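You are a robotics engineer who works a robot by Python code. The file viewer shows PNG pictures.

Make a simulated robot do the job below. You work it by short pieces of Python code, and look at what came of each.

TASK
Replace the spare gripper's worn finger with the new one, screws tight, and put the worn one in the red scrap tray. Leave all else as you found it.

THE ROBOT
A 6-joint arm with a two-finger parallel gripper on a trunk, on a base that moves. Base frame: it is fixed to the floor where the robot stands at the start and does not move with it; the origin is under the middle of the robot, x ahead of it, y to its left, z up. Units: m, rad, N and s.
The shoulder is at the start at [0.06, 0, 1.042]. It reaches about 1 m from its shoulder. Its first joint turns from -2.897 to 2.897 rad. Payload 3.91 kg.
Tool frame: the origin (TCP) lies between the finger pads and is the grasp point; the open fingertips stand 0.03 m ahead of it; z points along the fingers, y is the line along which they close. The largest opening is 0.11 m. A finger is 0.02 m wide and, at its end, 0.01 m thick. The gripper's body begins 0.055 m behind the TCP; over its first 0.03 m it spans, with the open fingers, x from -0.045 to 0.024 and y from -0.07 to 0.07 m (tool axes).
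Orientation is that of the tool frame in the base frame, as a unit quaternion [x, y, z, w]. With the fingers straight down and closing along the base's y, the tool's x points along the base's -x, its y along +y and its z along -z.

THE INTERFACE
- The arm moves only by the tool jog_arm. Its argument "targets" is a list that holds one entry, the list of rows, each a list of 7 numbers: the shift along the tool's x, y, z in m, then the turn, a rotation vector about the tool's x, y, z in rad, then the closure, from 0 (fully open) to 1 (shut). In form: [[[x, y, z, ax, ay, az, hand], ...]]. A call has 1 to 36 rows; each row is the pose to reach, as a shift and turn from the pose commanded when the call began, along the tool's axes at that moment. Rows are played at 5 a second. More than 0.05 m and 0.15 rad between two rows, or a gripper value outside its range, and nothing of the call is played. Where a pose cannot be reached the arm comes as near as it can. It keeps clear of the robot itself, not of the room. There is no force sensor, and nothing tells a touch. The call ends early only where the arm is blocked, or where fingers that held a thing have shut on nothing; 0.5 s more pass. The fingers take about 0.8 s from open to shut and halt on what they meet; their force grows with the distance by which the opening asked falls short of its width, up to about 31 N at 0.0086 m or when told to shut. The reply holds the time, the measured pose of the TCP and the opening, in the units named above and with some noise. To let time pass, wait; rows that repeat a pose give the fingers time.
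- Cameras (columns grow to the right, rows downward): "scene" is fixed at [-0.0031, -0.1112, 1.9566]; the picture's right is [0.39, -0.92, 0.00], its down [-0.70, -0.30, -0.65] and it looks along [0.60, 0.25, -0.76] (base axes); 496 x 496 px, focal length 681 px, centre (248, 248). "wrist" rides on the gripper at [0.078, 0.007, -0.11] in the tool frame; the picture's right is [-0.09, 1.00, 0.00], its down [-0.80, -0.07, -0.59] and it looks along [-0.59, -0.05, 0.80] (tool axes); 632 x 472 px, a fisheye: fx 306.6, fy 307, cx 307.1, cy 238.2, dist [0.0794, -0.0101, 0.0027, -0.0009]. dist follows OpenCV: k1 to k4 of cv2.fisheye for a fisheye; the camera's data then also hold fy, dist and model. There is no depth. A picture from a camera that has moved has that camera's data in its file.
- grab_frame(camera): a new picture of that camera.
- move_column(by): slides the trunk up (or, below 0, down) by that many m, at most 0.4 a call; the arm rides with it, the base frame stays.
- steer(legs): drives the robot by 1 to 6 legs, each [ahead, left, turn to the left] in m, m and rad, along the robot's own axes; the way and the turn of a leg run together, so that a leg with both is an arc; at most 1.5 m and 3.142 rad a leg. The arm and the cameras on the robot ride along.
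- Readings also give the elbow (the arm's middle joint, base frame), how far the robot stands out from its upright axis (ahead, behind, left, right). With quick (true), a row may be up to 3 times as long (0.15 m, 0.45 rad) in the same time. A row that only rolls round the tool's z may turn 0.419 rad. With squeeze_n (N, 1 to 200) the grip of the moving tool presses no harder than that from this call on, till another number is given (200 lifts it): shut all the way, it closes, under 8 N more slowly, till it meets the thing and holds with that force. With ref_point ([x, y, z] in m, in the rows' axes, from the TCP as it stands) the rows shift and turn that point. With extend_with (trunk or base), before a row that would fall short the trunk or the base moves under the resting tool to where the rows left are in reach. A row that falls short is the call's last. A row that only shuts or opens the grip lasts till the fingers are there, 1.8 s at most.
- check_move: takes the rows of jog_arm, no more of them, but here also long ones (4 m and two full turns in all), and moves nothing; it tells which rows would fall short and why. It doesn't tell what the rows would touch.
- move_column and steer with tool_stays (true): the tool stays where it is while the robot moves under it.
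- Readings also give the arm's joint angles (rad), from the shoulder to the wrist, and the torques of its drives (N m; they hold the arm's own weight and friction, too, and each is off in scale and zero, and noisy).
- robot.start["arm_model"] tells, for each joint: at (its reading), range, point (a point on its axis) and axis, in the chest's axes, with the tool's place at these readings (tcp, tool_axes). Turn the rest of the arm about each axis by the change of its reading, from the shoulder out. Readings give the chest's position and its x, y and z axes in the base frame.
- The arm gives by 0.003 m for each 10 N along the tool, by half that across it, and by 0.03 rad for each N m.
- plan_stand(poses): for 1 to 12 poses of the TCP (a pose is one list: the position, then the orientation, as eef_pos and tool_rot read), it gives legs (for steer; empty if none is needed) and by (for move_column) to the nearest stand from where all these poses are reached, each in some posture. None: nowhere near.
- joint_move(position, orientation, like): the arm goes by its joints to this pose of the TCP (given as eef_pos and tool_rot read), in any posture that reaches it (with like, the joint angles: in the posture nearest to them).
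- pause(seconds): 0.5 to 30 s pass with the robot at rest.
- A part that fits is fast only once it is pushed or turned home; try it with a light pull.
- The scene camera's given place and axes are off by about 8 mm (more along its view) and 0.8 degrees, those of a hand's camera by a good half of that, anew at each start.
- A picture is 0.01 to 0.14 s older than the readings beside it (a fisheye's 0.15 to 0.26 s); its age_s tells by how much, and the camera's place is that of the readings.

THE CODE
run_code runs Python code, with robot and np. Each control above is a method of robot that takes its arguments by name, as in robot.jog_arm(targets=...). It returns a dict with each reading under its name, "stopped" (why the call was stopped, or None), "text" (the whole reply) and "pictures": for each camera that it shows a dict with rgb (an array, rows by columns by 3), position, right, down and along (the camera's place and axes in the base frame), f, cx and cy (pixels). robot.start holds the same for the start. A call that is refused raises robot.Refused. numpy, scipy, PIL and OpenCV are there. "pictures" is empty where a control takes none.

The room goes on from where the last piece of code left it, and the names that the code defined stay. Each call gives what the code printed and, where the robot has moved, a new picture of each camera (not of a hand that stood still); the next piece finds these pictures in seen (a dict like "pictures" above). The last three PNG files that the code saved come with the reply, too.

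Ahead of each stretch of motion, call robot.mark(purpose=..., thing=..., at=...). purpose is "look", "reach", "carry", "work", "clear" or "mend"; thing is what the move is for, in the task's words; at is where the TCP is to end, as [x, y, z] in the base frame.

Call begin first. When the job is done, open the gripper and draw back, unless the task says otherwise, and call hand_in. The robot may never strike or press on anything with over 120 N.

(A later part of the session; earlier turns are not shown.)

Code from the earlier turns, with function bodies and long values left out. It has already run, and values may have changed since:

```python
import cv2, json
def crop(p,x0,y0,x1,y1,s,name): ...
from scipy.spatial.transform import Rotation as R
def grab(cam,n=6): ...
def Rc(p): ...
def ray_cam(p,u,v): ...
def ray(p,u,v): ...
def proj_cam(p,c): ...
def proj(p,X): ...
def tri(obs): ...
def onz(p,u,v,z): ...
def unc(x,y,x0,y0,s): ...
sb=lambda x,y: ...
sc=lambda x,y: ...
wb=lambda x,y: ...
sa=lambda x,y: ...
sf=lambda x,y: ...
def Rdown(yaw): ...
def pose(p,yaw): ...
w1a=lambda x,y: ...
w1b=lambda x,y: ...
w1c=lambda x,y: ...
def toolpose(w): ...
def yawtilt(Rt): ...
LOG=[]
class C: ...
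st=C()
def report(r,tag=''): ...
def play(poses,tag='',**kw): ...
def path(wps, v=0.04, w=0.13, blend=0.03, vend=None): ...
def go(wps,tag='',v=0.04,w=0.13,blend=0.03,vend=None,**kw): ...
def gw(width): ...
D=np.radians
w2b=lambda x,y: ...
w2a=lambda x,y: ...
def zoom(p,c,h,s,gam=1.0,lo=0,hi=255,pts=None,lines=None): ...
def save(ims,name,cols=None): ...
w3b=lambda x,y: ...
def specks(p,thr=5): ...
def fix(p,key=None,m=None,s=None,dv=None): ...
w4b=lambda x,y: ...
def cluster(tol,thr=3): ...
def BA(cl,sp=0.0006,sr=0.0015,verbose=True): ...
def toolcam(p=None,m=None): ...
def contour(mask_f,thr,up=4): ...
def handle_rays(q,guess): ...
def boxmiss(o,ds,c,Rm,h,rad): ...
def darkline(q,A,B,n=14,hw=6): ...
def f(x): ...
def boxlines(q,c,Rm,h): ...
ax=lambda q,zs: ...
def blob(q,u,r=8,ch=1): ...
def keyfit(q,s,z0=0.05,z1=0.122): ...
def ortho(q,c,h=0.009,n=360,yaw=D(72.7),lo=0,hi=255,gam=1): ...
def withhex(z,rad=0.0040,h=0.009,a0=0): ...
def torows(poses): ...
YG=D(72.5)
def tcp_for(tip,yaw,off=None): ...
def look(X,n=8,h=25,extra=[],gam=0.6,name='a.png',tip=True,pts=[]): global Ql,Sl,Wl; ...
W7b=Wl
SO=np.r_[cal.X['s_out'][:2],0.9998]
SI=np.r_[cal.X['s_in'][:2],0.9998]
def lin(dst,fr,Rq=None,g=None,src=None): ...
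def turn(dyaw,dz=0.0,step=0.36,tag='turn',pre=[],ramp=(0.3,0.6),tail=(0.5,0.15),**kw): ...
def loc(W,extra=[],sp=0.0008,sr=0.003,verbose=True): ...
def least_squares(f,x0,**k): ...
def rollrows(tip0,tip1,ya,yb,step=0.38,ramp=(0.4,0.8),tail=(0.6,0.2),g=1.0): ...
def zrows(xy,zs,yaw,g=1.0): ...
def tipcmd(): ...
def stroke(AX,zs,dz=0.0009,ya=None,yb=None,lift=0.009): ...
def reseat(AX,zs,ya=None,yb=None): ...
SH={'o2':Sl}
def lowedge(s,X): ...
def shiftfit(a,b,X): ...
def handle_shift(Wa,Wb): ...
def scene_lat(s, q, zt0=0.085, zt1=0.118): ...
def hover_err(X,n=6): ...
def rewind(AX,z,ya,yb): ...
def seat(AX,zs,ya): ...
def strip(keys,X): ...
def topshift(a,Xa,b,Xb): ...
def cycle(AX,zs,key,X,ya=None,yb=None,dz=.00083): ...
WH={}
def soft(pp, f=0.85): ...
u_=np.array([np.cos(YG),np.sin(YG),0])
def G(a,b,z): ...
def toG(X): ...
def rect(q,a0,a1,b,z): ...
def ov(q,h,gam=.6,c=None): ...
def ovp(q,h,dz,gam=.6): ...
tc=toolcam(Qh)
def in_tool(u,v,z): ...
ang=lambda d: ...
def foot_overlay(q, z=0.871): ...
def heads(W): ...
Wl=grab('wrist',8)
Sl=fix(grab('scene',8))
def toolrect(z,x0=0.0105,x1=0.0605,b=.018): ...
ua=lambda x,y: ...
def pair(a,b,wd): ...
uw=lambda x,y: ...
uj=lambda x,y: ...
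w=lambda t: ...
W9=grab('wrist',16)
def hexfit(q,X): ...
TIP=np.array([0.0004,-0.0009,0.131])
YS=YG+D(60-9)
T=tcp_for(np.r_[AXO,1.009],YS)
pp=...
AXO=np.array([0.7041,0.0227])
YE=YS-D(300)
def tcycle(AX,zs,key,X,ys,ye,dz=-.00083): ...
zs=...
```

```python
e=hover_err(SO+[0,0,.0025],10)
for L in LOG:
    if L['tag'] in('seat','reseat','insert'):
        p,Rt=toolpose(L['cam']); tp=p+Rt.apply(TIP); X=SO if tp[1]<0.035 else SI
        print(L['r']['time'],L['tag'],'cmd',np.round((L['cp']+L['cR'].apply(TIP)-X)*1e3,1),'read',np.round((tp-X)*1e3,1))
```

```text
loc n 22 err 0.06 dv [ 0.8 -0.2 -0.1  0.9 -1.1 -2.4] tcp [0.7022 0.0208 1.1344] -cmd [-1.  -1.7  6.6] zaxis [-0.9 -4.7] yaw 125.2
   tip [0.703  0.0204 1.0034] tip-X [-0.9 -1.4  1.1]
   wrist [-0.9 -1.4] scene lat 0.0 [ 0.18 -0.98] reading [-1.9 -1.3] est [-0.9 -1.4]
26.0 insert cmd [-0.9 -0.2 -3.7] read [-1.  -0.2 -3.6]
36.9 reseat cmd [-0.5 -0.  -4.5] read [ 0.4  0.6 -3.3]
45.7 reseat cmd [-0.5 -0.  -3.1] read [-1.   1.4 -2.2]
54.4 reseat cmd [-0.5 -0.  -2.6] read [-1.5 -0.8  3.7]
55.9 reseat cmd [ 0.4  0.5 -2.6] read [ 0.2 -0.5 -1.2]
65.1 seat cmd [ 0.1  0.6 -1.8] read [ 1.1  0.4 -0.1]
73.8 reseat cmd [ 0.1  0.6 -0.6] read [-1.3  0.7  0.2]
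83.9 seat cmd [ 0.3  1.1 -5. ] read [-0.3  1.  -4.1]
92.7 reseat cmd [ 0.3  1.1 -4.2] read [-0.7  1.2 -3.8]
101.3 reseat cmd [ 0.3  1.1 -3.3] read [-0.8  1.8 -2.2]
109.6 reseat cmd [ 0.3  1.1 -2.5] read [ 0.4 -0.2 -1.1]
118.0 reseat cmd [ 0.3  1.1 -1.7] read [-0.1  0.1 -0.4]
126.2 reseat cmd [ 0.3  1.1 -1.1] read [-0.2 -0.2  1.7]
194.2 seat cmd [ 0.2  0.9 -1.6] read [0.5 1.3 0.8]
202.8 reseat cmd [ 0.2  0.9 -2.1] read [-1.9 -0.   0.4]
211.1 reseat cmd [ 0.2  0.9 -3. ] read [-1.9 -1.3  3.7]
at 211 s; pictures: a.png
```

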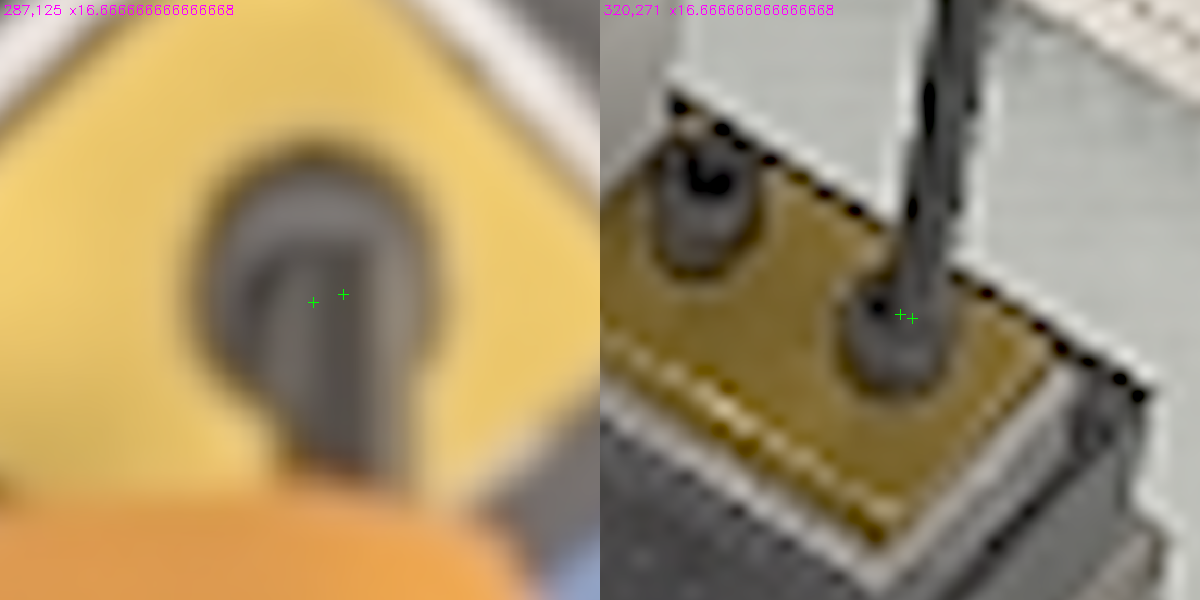

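```python
AXO=AXO+[0.0006,0.0008]
def seated(): return st.mp[2]-st.p[2]<0.004
def retry(AX,zs,ys,X,name):
    # the tip stands on the rim: measure, unload, shift, seat again
    for i in range(2):
        if seated(): break
        if i or st.measure:
            look(X,6,h=18); e=(Ql['tp']+Ql['tR']@TIP-X)[:2]; print('   ON RIM, off by',np.round(e*1e3,1)); assert np.linalg.norm(e)<0.003
            AX-=0.55*e
        robot.mark(purpose='mend',thing='hex key into the '+name,at=tcp_for(np.r_[AX,zs],ys).tolist())
        play(zrows(AX,zs+np.array([.006,.008,.0065,.0035,.001,0]),ys),'reseat')
        robot.mark(purpose='work',thing=name+' (screw in)',at=tcp_for(np.r_[AX,zs],ys).tolist())
    assert seated(),'not seated'
def finish_stroke(AX,zs,key,X,ys,ye,dz=-.00083):
    r=play(rollrows(np.r_[AX,zs],np.r_[AX,zs+dz],ys,ye)+zrows(AX,zs+dz+.0105*np.array([.4,.85,1]),ye),'stroke+lift'); st.ye=ye
    assert not r['stopped']
    look(X); SH[key]=Sl; WH[key]=Ql
    return zs+dz
def tseat(AX,zs,X,ys,name):
    play(rollrows(tipcmd(),np.r_[AX,zs+0.0105],st.ye,ys)+zrows(AX,zs+np.array([.007,.004,.0015,0]),ys),'reseat'); retry(AX,zs,ys,X,name)
def tcycle(AX,zs,key,X,ys,ye,name):
    tseat(AX,zs,X,ys,name); return finish_stroke(AX,zs,key,X,ys,ye)
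st.measure=False; zs=tipcmd()[2]+0.0002; retry(AXO,zs,YS+D(2),SO,'outer screw'); st.measure=True
zs=finish_stroke(AXO,zs,'to3',SO,YS+D(2),YE)
zs=tcycle(AXO,zs,'to4',SO,YS+D(2),YE,'outer screw')
strip(['to1','to2','to3','to4'],SO); zso=zs; print(zs,AXO)
```

```text
reseat t 212.4 stop None | cmd [0.7037 0.0233 1.128 ] meas [0.7026 0.0224 1.1288] d(mm) [-1.1 -0.9  0.8] eef-meas [0.5 0.7 0.9] yaw 125.2 drot(mrad) [ 0.   3.3 -5.9] w 0.0177
   q [0.03, 0.353, 0.0, 1.442, 0.0, 1.349, -2.498] tau [0.11, -14.97, -1.09, -7.01, -1.35, -0.48, 0.04] chestz 1.0423
stroke+lift t 216.5 stop None | cmd [0.7044 0.0226 1.1377] meas [0.7037 0.0211 1.1377] d(mm) [-0.6 -1.5  0. ] eef-meas [ 0.2  1.3 -1. ] yaw -176.4 drot(mrad) [-3.5 -1.9  1.9] w 0.0177
   q [0.03, 0.346, 0.0, 1.428, -0.002, 1.365, 2.765] tau [-0.01, -16.29, -0.83, -7.89, -1.25, 0.04, 0.03] chestz 1.0422
   loc n 30 err 0.11 dv [ 1.1  0.7 -1.   0.5  0.4 -0.8] tcp [0.7048 0.0218 1.1367] -cmd [ 0.4 -0.8 -1. ] zaxis [ 1.5 -3.1] yaw -176.4
   tip [0.7053 0.0223 1.0057] tip-X [1.4 0.5 5.9]
reseat t 220.7 stop None | cmd [0.7037 0.0233 1.1272] meas [0.7021 0.023  1.129 ] d(mm) [-1.6 -0.3  1.7] eef-meas [ 0.9 -1.  -0.5] yaw 125.2 drot(mrad) [ 2.   0.3 -5.2] w 0.0177
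   q [0.031, 0.351, 0.0, 1.447, 0.002, 1.342, -2.501] tau [0.0, -15.1, -1.1, -5.99, -1.0, -0.07, 0.05] chestz 1.0423
stroke+lift t 225.0 stop None | cmd [0.7044 0.0226 1.1369] meas [0.703  0.0219 1.1359] d(mm) [-1.3 -0.7 -1. ] eef-meas [1.7 1.3 0. ] yaw -176.6 drot(mrad) [-3.1 -1.7 -1.3] w 0.0177
   q [0.03, 0.346, 0.0, 1.429, 0.0, 1.363, 2.768] tau [-0.07, -16.65, -0.68, -7.53, -1.33, -0.08, 0.09] chestz 1.0422
   loc n 32 err 0.10 dv [ 2.3 -0.1  0.2  2.   0.7 -0.7] tcp [0.7053 0.0218 1.1361] -cmd [ 1.  -0.8 -0.8] zaxis [ 0.9 -1.2] yaw -176.6
   tip [0.7058 0.0226 1.0051] tip-X [1.9 0.8 5.3]
0.9953799999999999 [0.7047 0.0235]
at 225 s; pictures: scene, wrist, a.png, b.png
```

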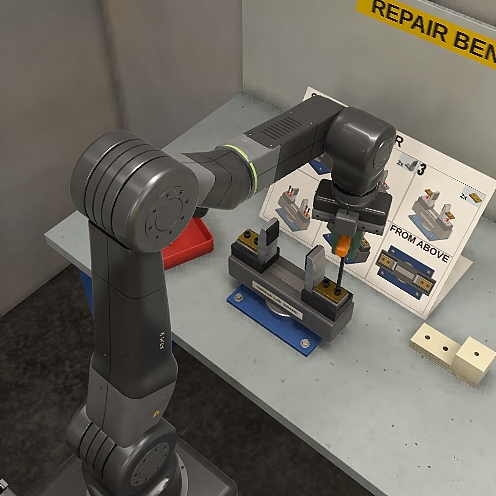

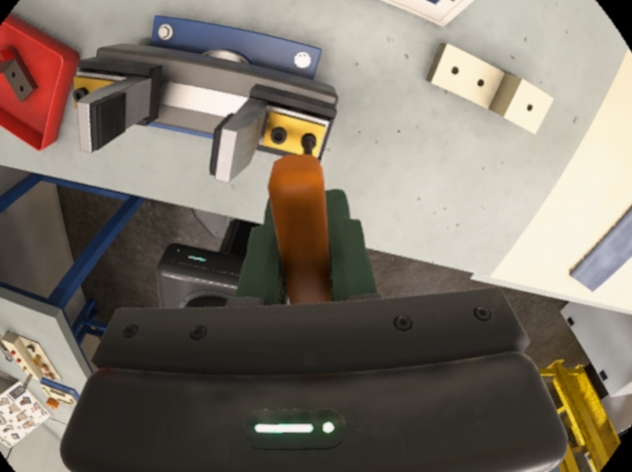

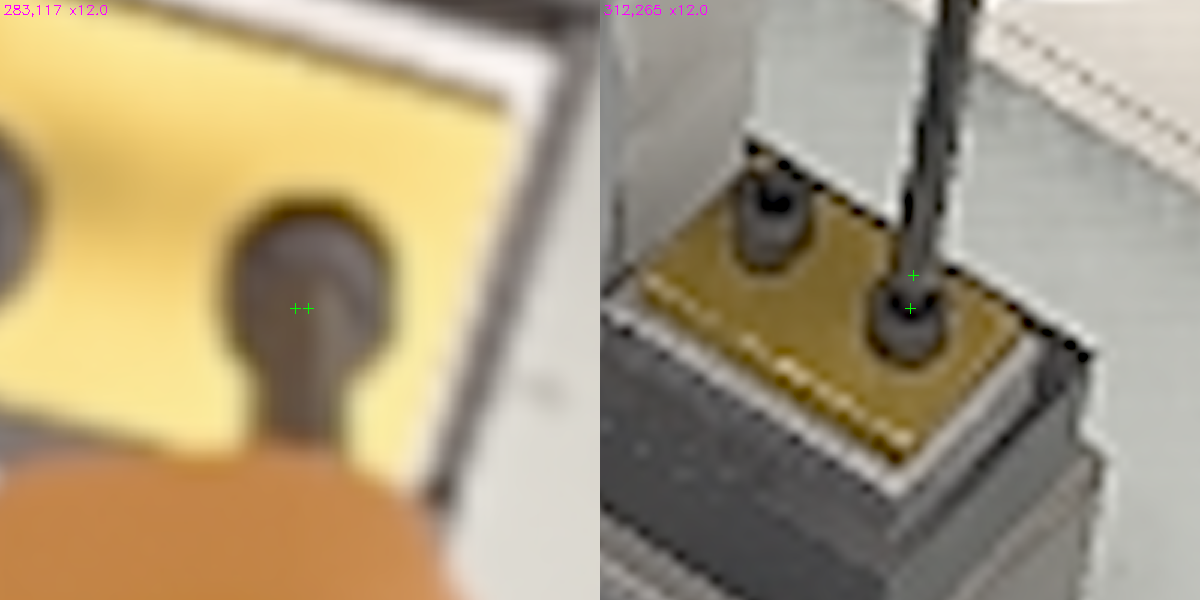

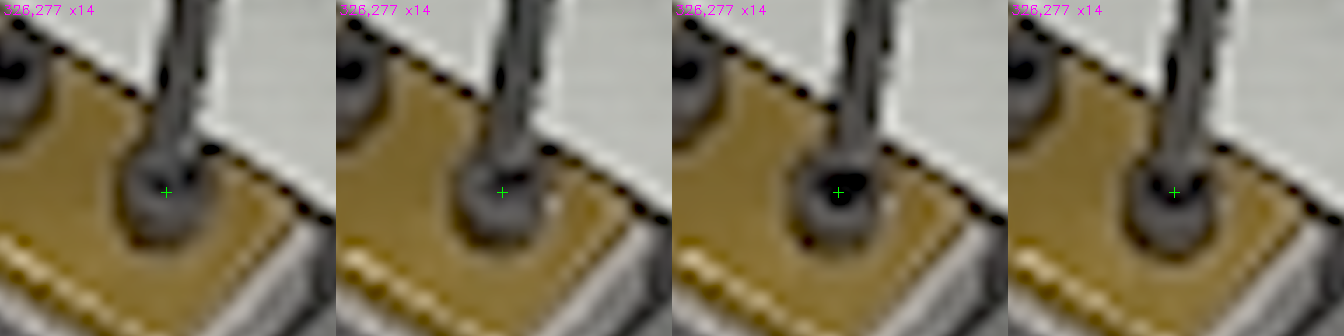

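```python
qs=[WH[k] for k in('to2','to3','to4')]
print([hexfit(q,SI+[0,0,.004]) for q in qs])
save([withhex(ortho(q,SI+[0,0,.004],lo=0,hi=120),0.0035) for q in qs]+[withhex(ortho(Sl,SI+[0,0,.004],lo=0,hi=90),0.0035)],'a.png')
```

```text
[(-9.6, np.float64(0.23)), (-9.5, np.float64(0.08)), (-1.6, np.float64(0.36))]
at 225 s; pictures: a.png
```

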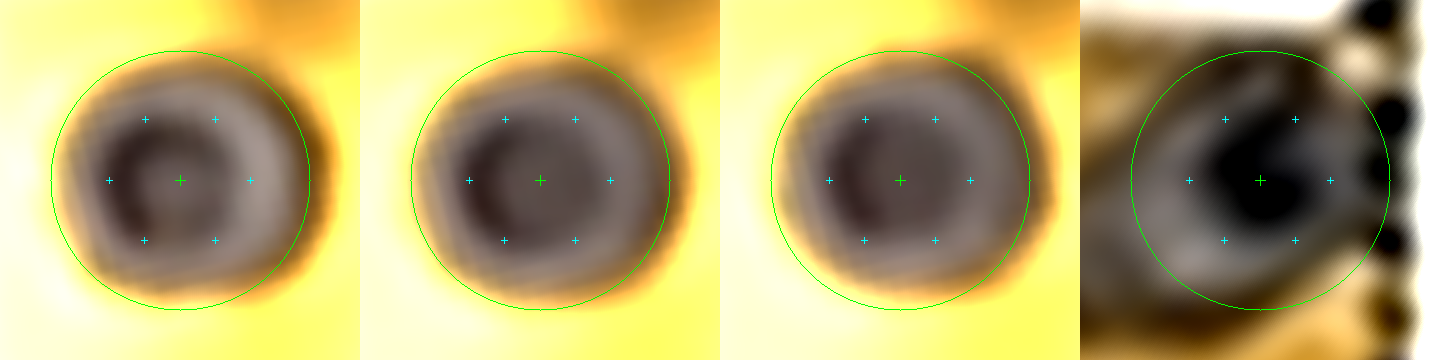

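```python
def hop(AX,zs,ys,ztop):
    # over to the other screw while the wrist starts to wind back
    t=tipcmd(); y=st.ye; sg=np.sign(ys-y); a=[]
    for f,z,dy in[(0.05,(t[2]+2*ztop)/3,.08),(0.35,ztop,.22),(0.75,ztop,.36),(1.0,ztop,.50)]:
        a.append((tcp_for(np.r_[t[:2]+f*(AX-t[:2]),z],y+sg*dy),Rdown(y+sg*dy),1.0))
    return play(a+rollrows(np.r_[AX,ztop],np.r_[AX,max(zs+.0105,ztop-.003)],y+sg*.5,ys,ramp=(.7,))+zrows(AX,zs+np.array([.0085,.0065,.004,.0015,0]),ys),'reseat')
AXI=SI[:2]+(AXO-SO[:2])-[0.0002,0]; YSI=YG+D(56); YEI=YSI-D(300); zs=0.9986
robot.mark(purpose='work',thing='inner screw (screw in)',at=tcp_for(np.r_[AXI,zs],YSI).tolist())
hop(AXI,zs,YSI,1.0115); retry(AXI,zs,YSI,SI,'inner screw')
zs=finish_stroke(AXI,zs,'ti1',SI,YSI,YEI)
for k in(2,3,4): zs=tcycle(AXI,zs,f'ti{k}',SI,YSI+D(2),YEI,'inner screw')
strip(['ti1','ti2','ti3','ti4'],SI); print(zs,AXI)
```

```text
reseat t 229.9 stop None | cmd [0.7112 0.0469 1.1296] meas [0.7098 0.046  1.1315] d(mm) [-1.4 -0.9  1.9] eef-meas [0.9 0.4 0.1] yaw 128.2 drot(mrad) [-1.   5.5 -5.3] w 0.0177
   q [-0.028, 0.346, 0.0, 1.445, 0.0, 1.353, -2.492] tau [-0.44, -13.8, -0.92, -6.68, -0.84, -0.41, 0.1] chestz 1.0423
stroke+lift t 234.2 stop None | cmd [0.7119 0.0462 1.1393] meas [0.7114 0.0463 1.1384] d(mm) [-0.5  0.1 -0.9] eef-meas [ 0.8 -0.2  0.2] yaw -171.4 drot(mrad) [-3.8 -3.3  1.2] w 0.0177
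   q [-0.028, 0.337, 0.0, 1.435, -0.002, 1.367, 2.737] tau [-0.55, -16.43, -1.21, -8.26, -1.37, 0.04, 0.04] chestz 1.0422
   loc n 36 err 0.08 dv [ 1.7 -0.9  0.2  1.4  1.7 -0.7] tcp [0.7131 0.0454 1.1385] -cmd [ 1.2 -0.8 -0.7] zaxis [ 1.6 -2.4] yaw -171.5
   tip [0.7136 0.0461 1.0075] tip-X [2.  0.6 7.7]
reseat t 238.4 stop None | cmd [0.7112 0.0469 1.1288] meas [0.7102 0.0458 1.1306] d(mm) [-1.  -1.1  1.8] eef-meas [ 0.3  1.6 -0.7] yaw 130.1 drot(mrad) [-3.  -0.3 -7.2] w 0.0177
   q [-0.028, 0.342, 0.0, 1.452, -0.002, 1.344, -2.527] tau [-0.43, -15.11, -1.02, -6.29, -0.82, 0.0, 0.08] chestz 1.0423
stroke+lift t 242.5 stop None | cmd [0.7119 0.0462 1.1384] meas [0.711  0.0451 1.1379] d(mm) [-0.9 -1.1 -0.5] eef-meas [0.7 1.9 0.1] yaw -171.8 drot(mrad) [-6.   2.7 -4.8] w 0.0177
   q [-0.028, 0.34, 0.0, 1.435, -0.005, 1.367, 2.744] tau [-0.46, -16.33, -1.01, -8.13, -1.27, -0.02, 0.05] chestz 1.0422
   loc n 38 err 0.11 dv [ 2.1  1.  -1.2  0.8  1.   0.8] tcp [0.7131 0.0461 1.1367] -cmd [ 1.2 -0.1 -1.7] zaxis [-3.7 -5.2] yaw -171.7
   tip [0.7129 0.0464 1.0057] tip-X [1.3 0.9 5.9]
reseat t 246.9 stop None | cmd [0.7112 0.0469 1.1279] meas [0.7113 0.0454 1.1306] d(mm) [ 0.1 -1.5  2.6] eef-meas [ 0.6  1.3 -1.5] yaw 130.5 drot(mrad) [-4.1 -1.6  0.2] w 0.0177
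   q [-0.028, 0.342, 0.0, 1.456, -0.003, 1.34, -2.534] tau [-1.23, -13.47, -0.97, -6.38, -0.81, -0.18, 0.07] chestz 1.0423
stroke+lift t 251.1 stop None | cmd [0.7119 0.0462 1.1376] meas [0.7108 0.0457 1.1379] d(mm) [-1.1 -0.5  0.3] eef-meas [1.3 0.9 0.3] yaw -171.8 drot(mrad) [-6.   2.8 -5. ] w 0.0177
   q [-0.03, 0.34, 0.0, 1.433, -0.005, 1.368, 2.744] tau [-0.79, -16.58, -0.95, -7.92, -1.35, 0.0, 0.12] chestz 1.0422
   loc n 35 err 0.08 dv [ 2.4  0.6 -1.1  1.3  2.   0.6] tcp [0.7132 0.0464 1.1368] -cmd [ 1.3  0.2 -0.8] zaxis [-4.8 -4.7] yaw -171.8
   tip [0.7128 0.0467 1.0058] tip-X [1.3 1.2 6. ]
reseat t 255.3 stop None | cmd [0.7112 0.0469 1.1271] meas [0.7107 0.0469 1.1282] d(mm) [-0.5  0.1  1.1] eef-meas [ 1.3 -0.   0.2] yaw 130.2 drot(mrad) [-5.7  2.9 -4.6] w 0.0177
   q [-0.031, 0.346, 0.0, 1.454, -0.005, 1.342, -2.525] tau [-1.5, -13.9, -1.29, -5.93, -0.76, -0.31, 0.12] chestz 1.0423
stroke+lift t 259.6 stop None | cmd [0.7119 0.0462 1.1368] meas [0.7117 0.0463 1.1375] d(mm) [-0.2  0.1  0.7] eef-meas [ 0.3  0.2 -2.1] yaw -171.6 drot(mrad) [-4.6 -0.8 -2.3] w 0.0177
   q [-0.028, 0.34, 0.0, 1.436, -0.003, 1.365, 2.74] tau [-0.96, -16.31, -1.11, -8.01, -1.31, 0.04, 0.13] chestz 1.0422
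   loc n 37 err 0.08 dv [ 1.2 -0.4 -1.1  0.7  3.2  0. ] tcp [0.7129 0.0459 1.1364] -cmd [ 1.  -0.3 -0.4] zaxis [-2.4 -3.9] yaw -171.6
   tip [0.7128 0.0463 1.0053] tip-X [1.2 0.9 5.5]
0.99528 [0.7121 0.0471]
at 260 s; pictures: scene, wrist, a.png, b.png
```

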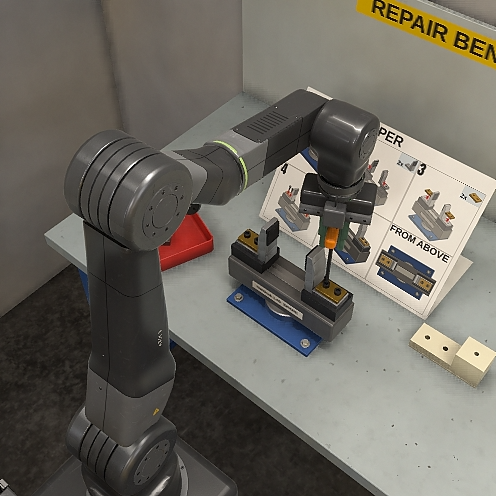

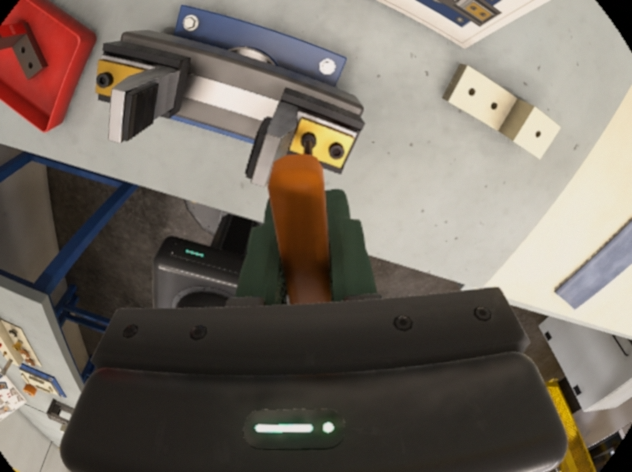

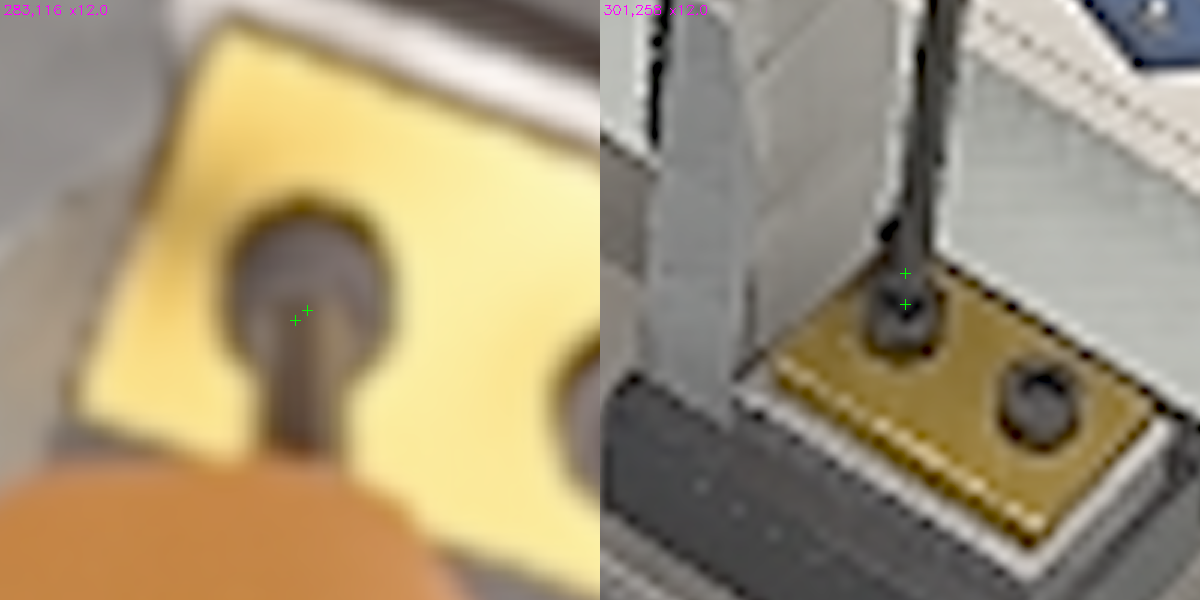

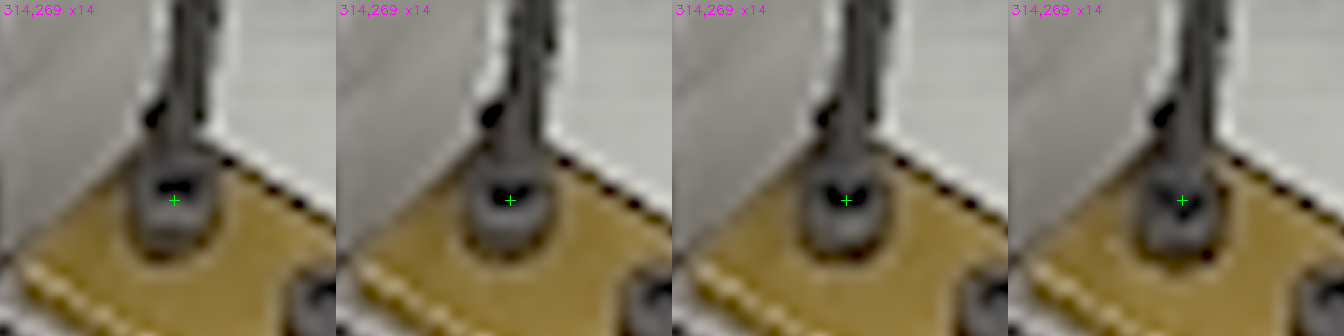

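```python
ys=YSI+D(2); tseat(AXI,zs,SI,ys,'inner screw')
robot.mark(purpose='work',thing='inner screw (tighten)',at=tcp_for(np.r_[AXI,zs-.0007],ys).tolist())
def tight_state(r):
    lag=(st.mR*st.R.inv()).as_rotvec()[2]; return r['joint torques'][6]-0.07,lag,r['grip_width']
def tighten(AX,zs,ys,first=195,stepdeg=15,maxdeg=305,thr=0.3):
    y=ys-D(first); z=zs-first/360*1e-3
    r=play(rollrows(np.r_[AX,zs],np.r_[AX,z],ys,y,tail=(.7,.45,.25)),'run'); st.ye=y
    while tight_state(r)[0]<thr and np.degrees(ys-y)+stepdeg<=maxdeg and not r['stopped'] and r['grip_width']<0.0185:
        r=nudge(AX,stepdeg); y=st.ye; print('   turned',round(np.degrees(ys-y)),np.round(tight_state(r),4))
    return r
def nudge(AX,deg):
    t=tipcmd(); y=st.ye
    r=play([(tcp_for(np.r_[AX,t[2]-f*deg/360e3],y-D(deg)*f),Rdown(y-D(deg)*f),1.0) for f in(.5,1)],'nudge'); st.ye=y-D(deg); return r
r=tighten(AXI,zs,ys)
```

```text
reseat t 263.8 stop None | cmd [0.7112 0.0469 1.1263] meas [0.7107 0.0452 1.1276] d(mm) [-0.5 -1.6  1.3] eef-meas [1.8 1.6 0. ] yaw 130.2 drot(mrad) [-3.1  4.4 -4.5] w 0.0177
   q [-0.028, 0.347, 0.0, 1.454, -0.003, 1.34, -2.529] tau [0.05, -14.71, -0.75, -6.11, -1.22, -0.2, 0.09] chestz 1.0423
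run t 266.6 stop None | cmd [0.7131 0.0472 1.1257] meas [0.7114 0.0453 1.1266] d(mm) [-1.7 -1.9  0.9] eef-meas [ 2.8  0.9 -0.7] yaw -64.8 drot(mrad) [-0.6  2.1 -5.8] w 0.0177
   q [-0.028, 0.353, 0.0, 1.45, -0.002, 1.344, 0.876] tau [-1.14, -16.12, -0.98, -7.25, -0.86, -0.47, 0.04] chestz 1.0422
nudge t 267.4 stop None | cmd [0.7131 0.0469 1.1257] meas [0.7123 0.0477 1.1267] d(mm) [-0.8  0.8  1. ] eef-meas [ 1.1 -1.9 -1.3] yaw -79.7 drot(mrad) [-6.8  1.4 -4.1] w 0.0177
   q [-0.033, 0.351, 0.0, 1.454, -0.009, 1.339, 1.141] tau [-1.07, -15.14, -1.12, -7.24, -0.84, -0.05, 0.12] chestz 1.0422
   turned 210 [ 0.05   -0.0041  0.0177]
nudge t 268.1 stop None | cmd [0.713  0.0467 1.1257] meas [0.7124 0.0446 1.1271] d(mm) [-0.6 -2.   1.5] eef-meas [ 0.7  0.7 -0.4] yaw -94.6 drot(mrad) [ 1.   6.3 -1.5] w 0.0177
   q [-0.028, 0.354, 0.0, 1.447, -0.003, 1.346, 1.396] tau [-1.04, -15.63, -1.17, -7.52, -0.99, -0.19, 0.06] chestz 1.0422
   turned 225 [-0.01   -0.0015  0.0177]
nudge t 268.8 stop None | cmd [0.7129 0.0465 1.1256] meas [0.7115 0.0458 1.1264] d(mm) [-1.4 -0.7  0.8] eef-meas [ 0.7 -0.3  0. ] yaw -109.6 drot(mrad) [-2.6  2.5 -1.4] w 0.0177
   q [-0.03, 0.351, 0.0, 1.454, -0.005, 1.339, 1.66] tau [-1.33, -15.99, -1.15, -7.17, -0.7, -0.37, 0.11] chestz 1.0422
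   turned 240 [ 0.04   -0.0014  0.0177]
nudge t 269.5 stop None | cmd [0.7127 0.0463 1.1256] meas [0.7123 0.0456 1.1257] d(mm) [-0.4 -0.7  0.2] eef-meas [ 0.2 -0.4  0.6] yaw -124.3 drot(mrad) [-3.1  2.9  3.9] w 0.0177
   q [-0.028, 0.353, 0.0, 1.45, -0.003, 1.342, 1.913] tau [-1.26, -15.22, -1.05, -8.62, -0.59, -0.83, 0.29] chestz 1.0422
   turned 255 [0.22   0.0039 0.0177]
nudge t 270.3 stop None | cmd [0.7124 0.0462 1.1255] meas [0.7125 0.0448 1.1271] d(mm) [ 0.1 -1.4  1.6] eef-meas [-0.3  0.4 -0.8] yaw -138.9 drot(mrad) [-2.6  1.9 10.7] w 0.0177
   q [-0.026, 0.353, 0.0, 1.452, -0.002, 1.34, 2.168] tau [-0.74, -15.32, -1.11, -7.92, -1.03, -0.58, 0.47] chestz 1.0422
   turned 270 [0.4    0.0107 0.0177]
at 270 s; pictures: scene, wrist
```

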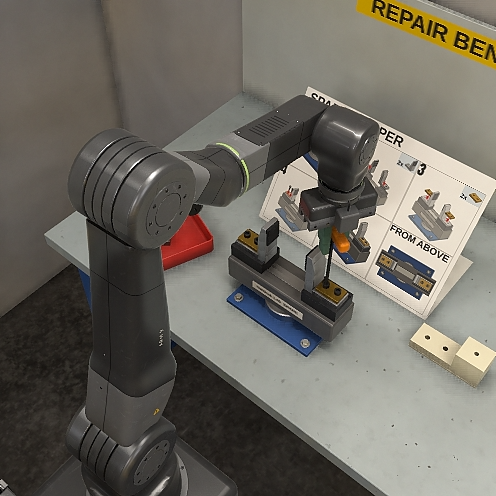

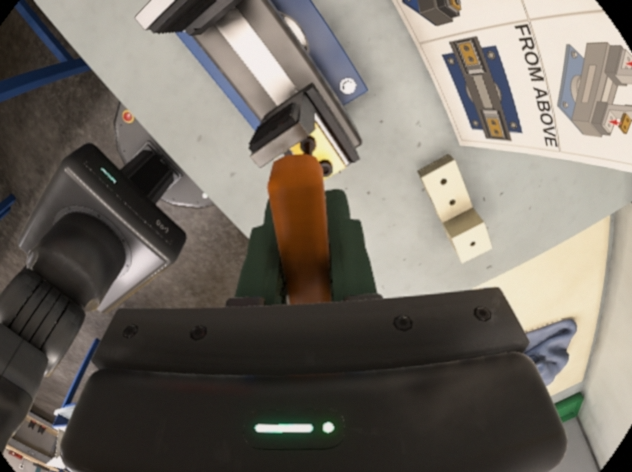

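```python
def twist():
    W=grab('wrist',3); a,b=handle_shift(W9,W); return np.round(b-a,2)
print(twist())
for i in range(3):
    r=nudge(AXI,12); s=tight_state(r); print('   turned',round(np.degrees(ys-st.ye)),np.round(s,4),twist())
    if s[0]>0.85 or s[2]>0.0188 or r['stopped']: break
```

```text
[-0.69  0.12]
nudge t 271.1 stop None | cmd [0.7122 0.0462 1.1255] meas [0.7107 0.0457 1.1274] d(mm) [-1.5 -0.4  1.9] eef-meas [ 1.  -0.6 -1.1] yaw -150.7 drot(mrad) [ 0.6 -0.4 14.8] w 0.0177
   q [-0.026, 0.349, 0.0, 1.454, 0.002, 1.339, 2.372] tau [-0.47, -15.95, -0.9, -9.09, -1.26, -0.51, 0.7] chestz 1.0421
   turned 282 [0.63   0.0148 0.0177] [-0.69 -0.92]
nudge t 271.8 stop None | cmd [0.712  0.0462 1.1255] meas [0.7106 0.0461 1.1265] d(mm) [-1.4 -0.1  1.1] eef-meas [ 0.8 -0.2 -0.4] yaw -162.4 drot(mrad) [-0.4 -3.6 19.8] w 0.0174
   q [-0.026, 0.347, 0.0, 1.456, 0.0, 1.335, 2.576] tau [-0.52, -16.07, -0.92, -7.2, -0.47, -0.36, 0.88] chestz 1.0423
   turned 294 [0.81   0.0198 0.0174] [-0.91 -1.35]
nudge t 272.5 stop None | cmd [0.7118 0.0462 1.1254] meas [0.7104 0.0453 1.1262] d(mm) [-1.4 -0.9  0.8] eef-meas [ 1.   0.7 -0.1] yaw -174.0 drot(mrad) [-0.1 -4.6 26. ] w 0.0189
   q [-0.026, 0.347, 0.0, 1.457, 0.002, 1.333, 2.779] tau [-0.21, -15.16, -1.17, -7.39, -0.55, -0.25, 1.07] chestz 1.0422
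   turned 306 [1.     0.026  0.0189] [ 0.23 -6.3 ]
at 272 s; pictures: scene, wrist
```

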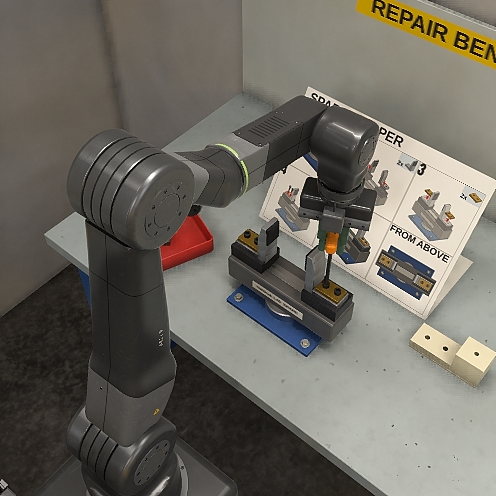

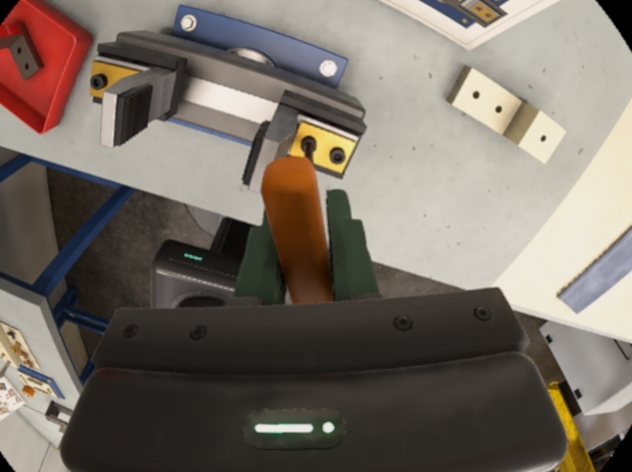

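```python
def unload_lift(AX,deg=6,up=(.004,.009,.013,.0145)):
    t=tipcmd(); y=st.ye+D(deg)
    r=play([(tcp_for(np.r_[AX,t[2]],y),Rdown(y),1.0)]+zrows(AX,t[2]+np.array(up),y),'unload'); st.ye=y; return r
r=unload_lift(AXI); print(twist())
look(SI,10); print(scene_lat(Sl,Ql))
save([zoom(W9,(305,165),40,7,.6),zoom(WH['ti4'],(305,165),40,7,.6),zoom(Wl,(305,165),40,7,.6)],'b.png')
```

```text
unload t 273.9 stop None | cmd [0.7119 0.0462 1.1399] meas [0.7125 0.0458 1.131 ] d(mm) [ 0.6 -0.3 -8.9] eef-meas [-0.3  0.5 -1.9] yaw -168.8 drot(mrad) [ 0.7  3.  11.5] w 0.0176
   q [-0.028, 0.342, 0.0, 1.447, 0.0, 1.353, 2.69] tau [-0.38, -30.21, -0.91, -18.54, -2.98, -0.44, 0.44] chestz 1.0419
[ 0.23 -0.29]
   loc n 35 err 0.11 dv [ 1.4 -0.2 -1.9  0.2  2.1 -3.5] tcp [0.7139 0.0456 1.1291] -cmd [  1.9  -0.5 -10.8] zaxis [-5.2  0.9] yaw -169.0
   tip [0.7134 0.0467 0.9981] tip-X [ 1.8  1.3 -1.7]
(np.float64(0.00043449363782792995), array([ 0.2132, -0.977 ,  0.    ]))
at 274 s; pictures: scene, wrist, a.png, b.png
```

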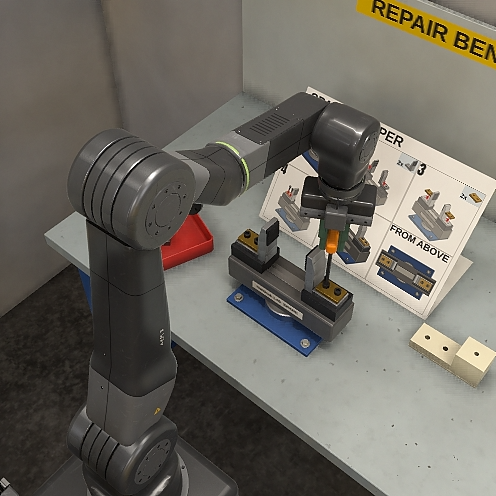

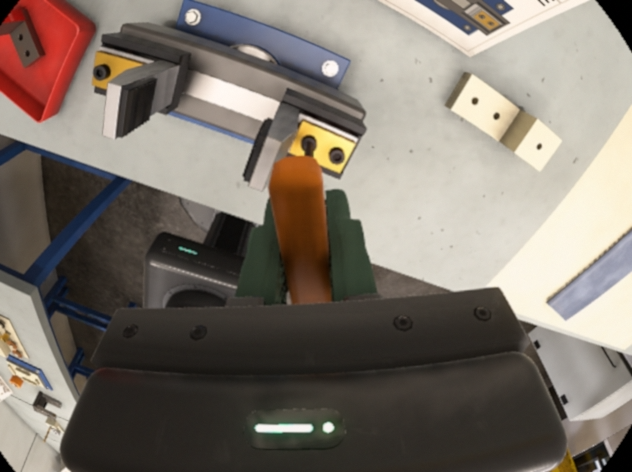

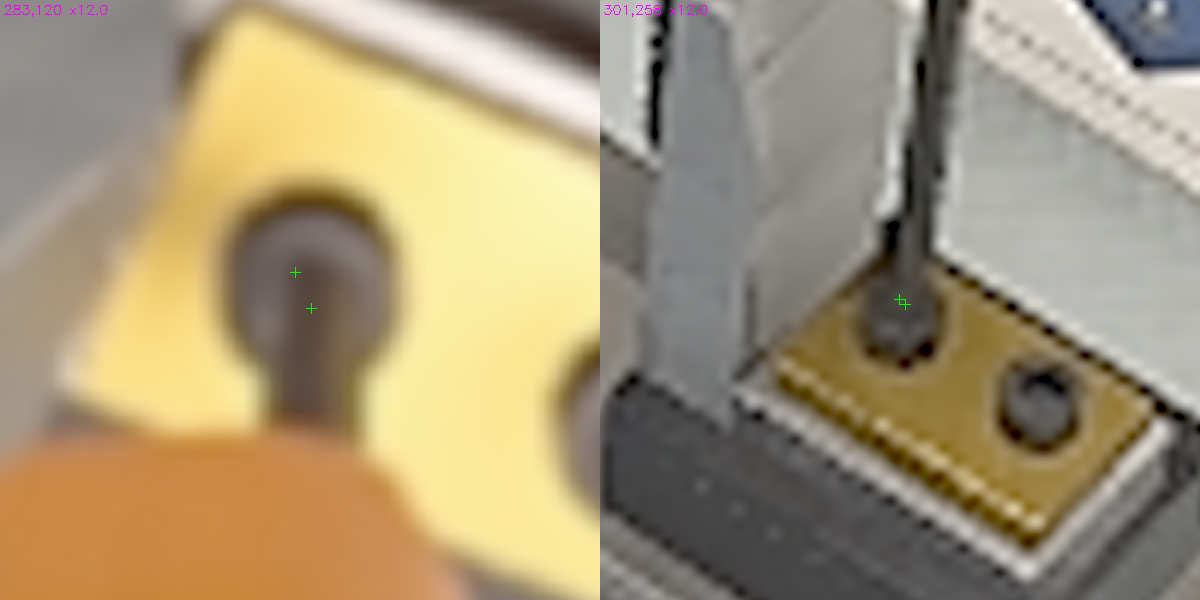

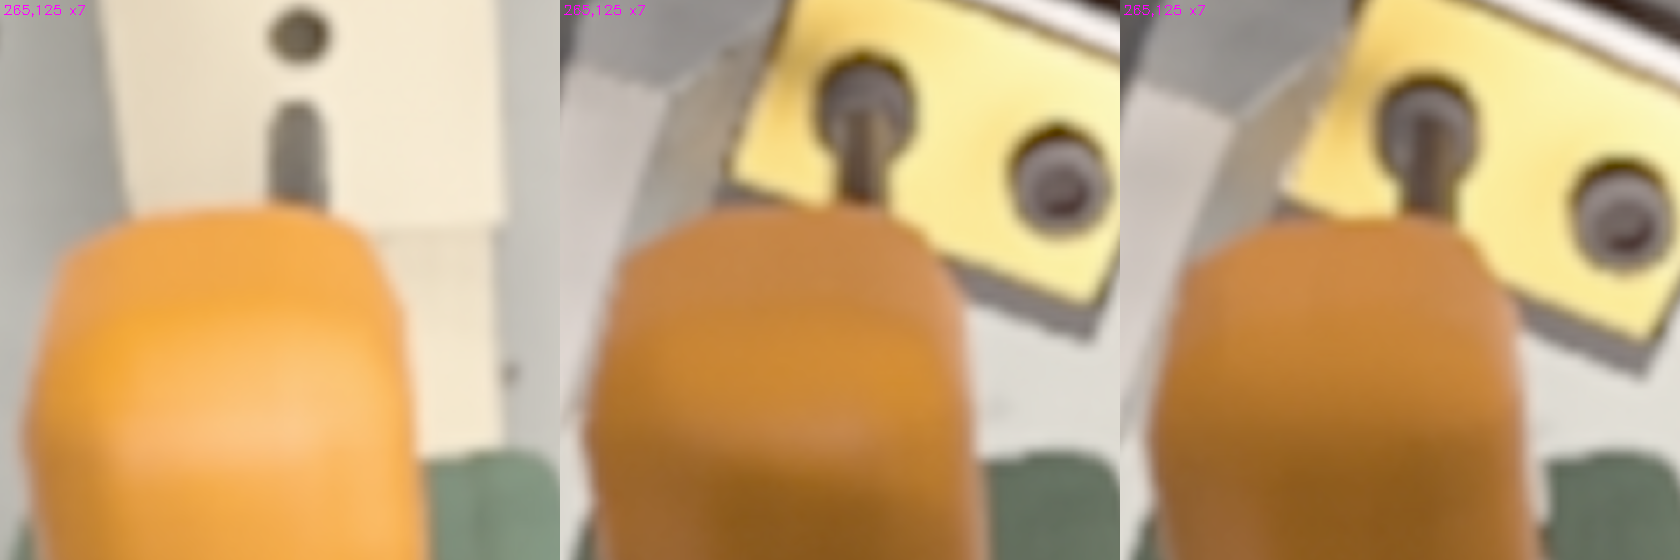

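```python
robot.mark(purpose='mend',thing='hex key out of the inner screw',at=st.p.tolist())
y=st.ye+D(2.5)
r=play([(tcp_for(np.r_[AXI,1.002],st.ye+D(.8)),Rdown(st.ye+D(.8)),1.0)]+zrows(AXI,[1.000,1.003,1.007,1.009,1.0093],y),'free'); st.ye=y
print(twist()); look(SI,10); print(scene_lat(Sl,Ql)); keyfit(Ql,Sl,0.075,0.115)
save([zoom(W9,(305,165),40,6,.6),zoom(WH['ti4'],(305,165),40,6,.6),zoom(Wl,(305,165),40,6,.6)],'b.png')
```

```text
free t 275.2 stop None | cmd [0.712  0.0462 1.1403] meas [0.7107 0.0459 1.1404] d(mm) [-1.3 -0.3  0.1] eef-meas [ 1.1  0.5 -0.9] yaw -167.1 drot(mrad) [-5.2 -2.4 -2. ] w 0.0172
   q [-0.03, 0.335, 0.0, 1.433, -0.003, 1.368, 2.662] tau [-0.28, -16.49, -0.95, -7.54, -1.25, 0.01, 0.07] chestz 1.041
[-0.57  0.15]
   loc n 35 err 0.07 dv [ 2.4 -0.2 -0.6  1.4  0.2  0.2] tcp [0.7131 0.0457 1.1398] -cmd [ 1.1 -0.5 -0.5] zaxis [ 2.2 -3.8] yaw -167.1
   tip [0.7135 0.0461 1.0088] tip-X [1.9 0.7 9. ]
(np.float64(-0.0004314748163538311), array([ 0.2125, -0.9772,  0.    ]))
tip xy mm [-11.403   -1.6072] [-0.1  0.2 -0.1 -0.  -0.  -0.   0.3  0.2  0.   0.2  0.2  0.   0.1  0.1  0.  -0.1 -0.2 -0.3 -0.2] [307.6391 147.2549] [ 7.8   7.95  8.4  10.2  12.  ]
at 275 s; pictures: scene, wrist, a.png, b.png
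```

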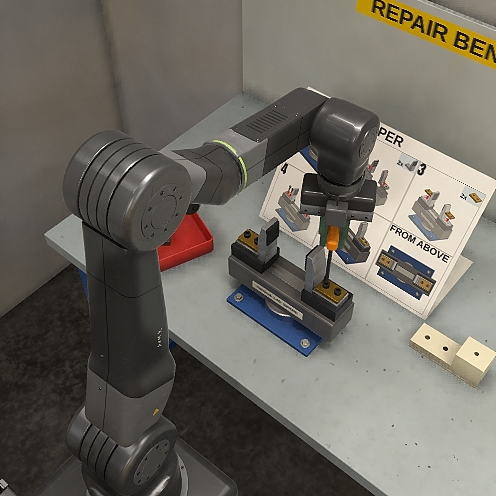

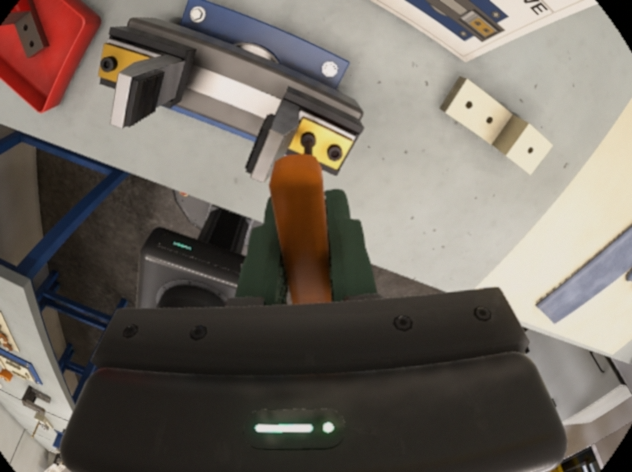

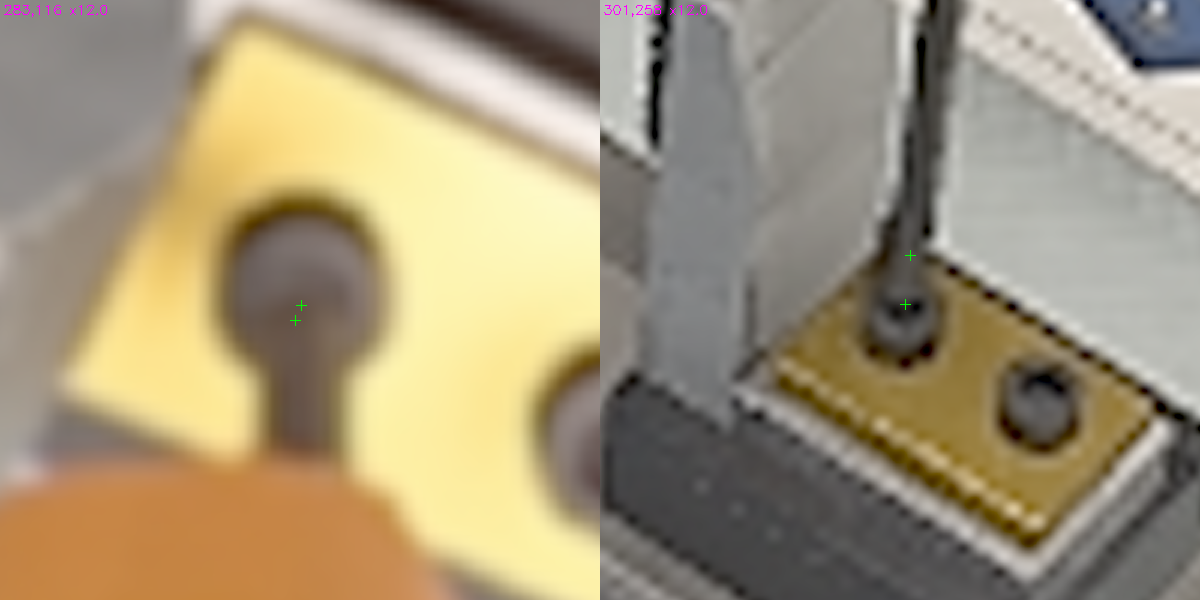

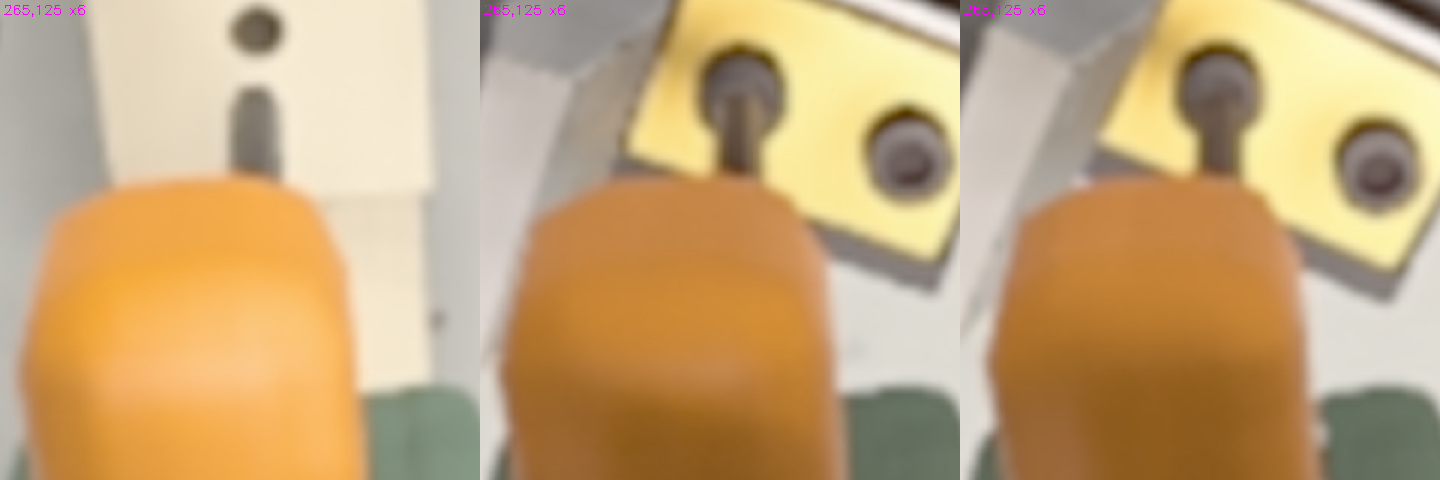

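```python
def handle_in_tool(W,x0=None,size=None):
    im=W['rgb'].astype(float); f_=(im[...,0]-im[...,1])/(im[...,0]+8.)
    cs=contour(f_,0.26); c=max(cs,key=lambda c:cv2.pointPolygonTest(c.astype(np.float32),(300.,200.),True)); c=c[c[:,1]<285][::12]
    ds=np.array([ray(tc,*u)[1] for u in c])
    f=lambda x:np.r_[boxmiss(tc['position'],ds,x[:3],R.from_rotvec([0,x[3],x[4]]).as_matrix(),np.array([.045,.009,.010]),.006)*1e3/0.2,x[3]/0.03]
    o=least_squares(f,[0,0,-.015,0,0],x_scale=1e-3,loss='soft_l1'); return np.round(o.x*1e3,1),round(o.cost,1)
for k,W in(('W7b',W7b),('to4',WH['to4']),('ti4',WH['ti4']),('now',Wl)): print(k,handle_in_tool(W))
def hc(s):
    im=s['rgb'].astype(float)[215:270,310:350]; m=(im[...,0]-im[...,1]>45)&(im[...,0]-im[...,2]>90); return np.array(np.nonzero(m)).mean(1)[::-1]+[310,215]
for s,L in((SH['ti4'],[l for l in LOG if abs(l['r']['time']-259.6)<.01][0]),(Sl,LOG[-1])):
    p,Rt=toolpose(L['cam']); print(hc(s)-proj(s,p+Rt.apply([0,0,-.015])),proj(s,p+[0,0,.001])-proj(s,p))
save([zoom(SH['ti4'],(329,262),40,8,.6),zoom(Sl,(329,262),40,8,.6)],'a.png')
```

```text
W7b (array([ -0.3,  -0.2, -13.3, -14.9,   6.2]), np.float64(160.8))
to4 (array([ -0.4,  -0.2, -13.8,  -6.1,   4. ]), np.float64(79.4))
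ti4 (array([ -0.3,  -0.2, -13.5,   3.1,   4.3]), np.float64(81.7))
now (array([-2. , -0.3, -9.7, -3.5, -1.2]), np.float64(62.2))
[-2.5322 14.2329] [ 0.0584 -0.4151]
[-1.2007 15.0112] [ 0.0587 -0.4167]
at 275 s; pictures: a.png
```

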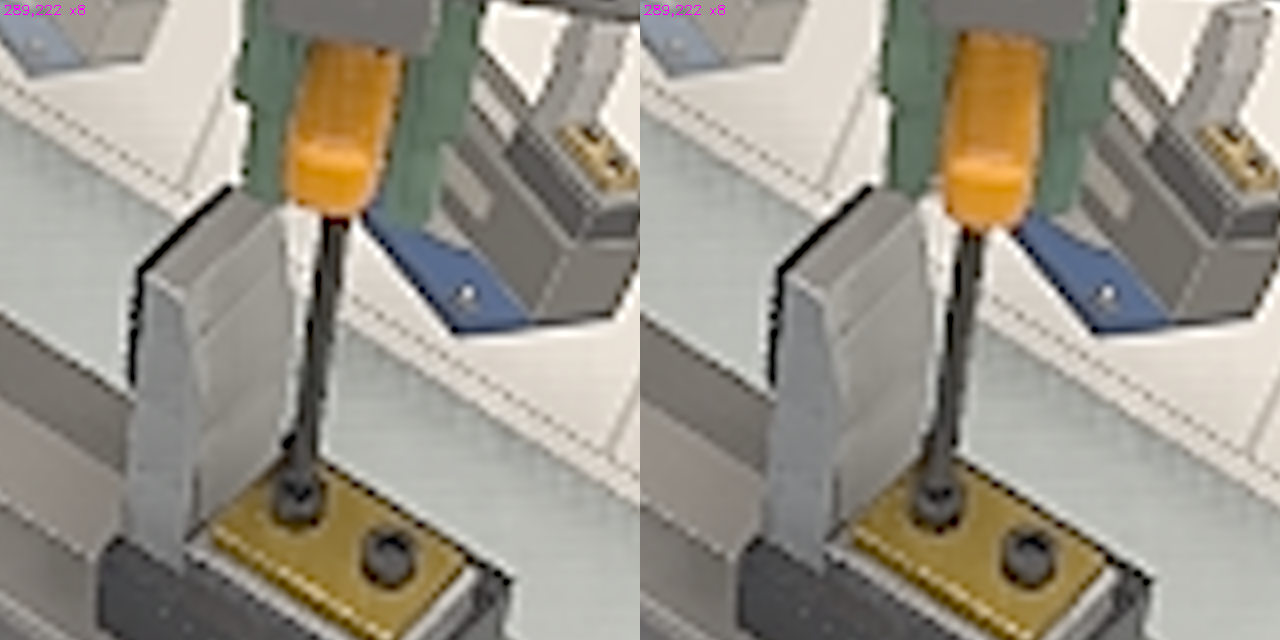

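```python
TIP=np.array([-0.0014,-0.0005,0.135]); zs=zso; ys=YS+D(2)
robot.mark(purpose='carry',thing='hex key to the outer screw',at=tcp_for(np.r_[AXO,zs],ys).tolist())
t=tipcmd(); y=st.ye; a=[]
for f,z,dy in[(0.08,1.007,.08),(0.4,1.008,.22),(0.78,1.008,.36),(1.0,1.008,.50)]:
    a.append((tcp_for(np.r_[t[:2]+f*(AXO-t[:2]),z],y+dy),Rdown(y+dy),1.0))
r=play(a+rollrows(np.r_[AXO,1.008],np.r_[AXO,1.0075],y+.5,ys,ramp=(.7,))+zrows(AXO,[1.0055,1.005],ys),'hover'); st.ye=ys
e=hover_err(SO+[0,0,.0007],10); keyfit(Ql,Sl,0.075,0.115); print(handle_in_tool(Wl))
```

```text
hover t 279.6 stop None | cmd [0.7051 0.0221 1.14  ] meas [0.7049 0.0213 1.1403] d(mm) [-0.2 -0.8  0.3] eef-meas [ 1.   2.3 -0.9] yaw 125.3 drot(mrad) [ 1.7  0.3 -3.8] w 0.0172
   q [0.031, 0.346, 0.0, 1.417, 0.003, 1.375, -2.501] tau [-0.31, -16.88, -1.22, -7.66, -1.34, -0.1, 0.15] chestz 1.041
   loc n 24 err 0.07 dv [ 0.8 -0.1  0.2  1.9 -3.1 -0.5] tcp [0.7058 0.0212 1.1406] -cmd [ 0.7 -0.9  0.6] zaxis [2.7 3.6] yaw 125.3
   tip [0.7057 0.0231 1.0056] tip-X [1.8 1.3 5.1]
   wrist [1.8 1.3] scene lat -0.8 [ 0.18 -0.98] reading [0.5 1.1] est [1.7 1.8]
tip xy mm [-2.9152 -0.58  ] [-0.6 -0.3  0.6  4.  -3.7  0.5  0.3  0.1 -0.4  0.2  0.3  0.1  0.1  0.   0.1  0.1 -0.1 -0.2 -0.3] [308.0891 147.2599] [7.35 7.2  7.8  9.9  5.4 ]
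(array([-0.7, -0.1, -8.3, 94.3,  0.8]), np.float64(83.6))
at 280 s; pictures: scene, wrist, a.png
```

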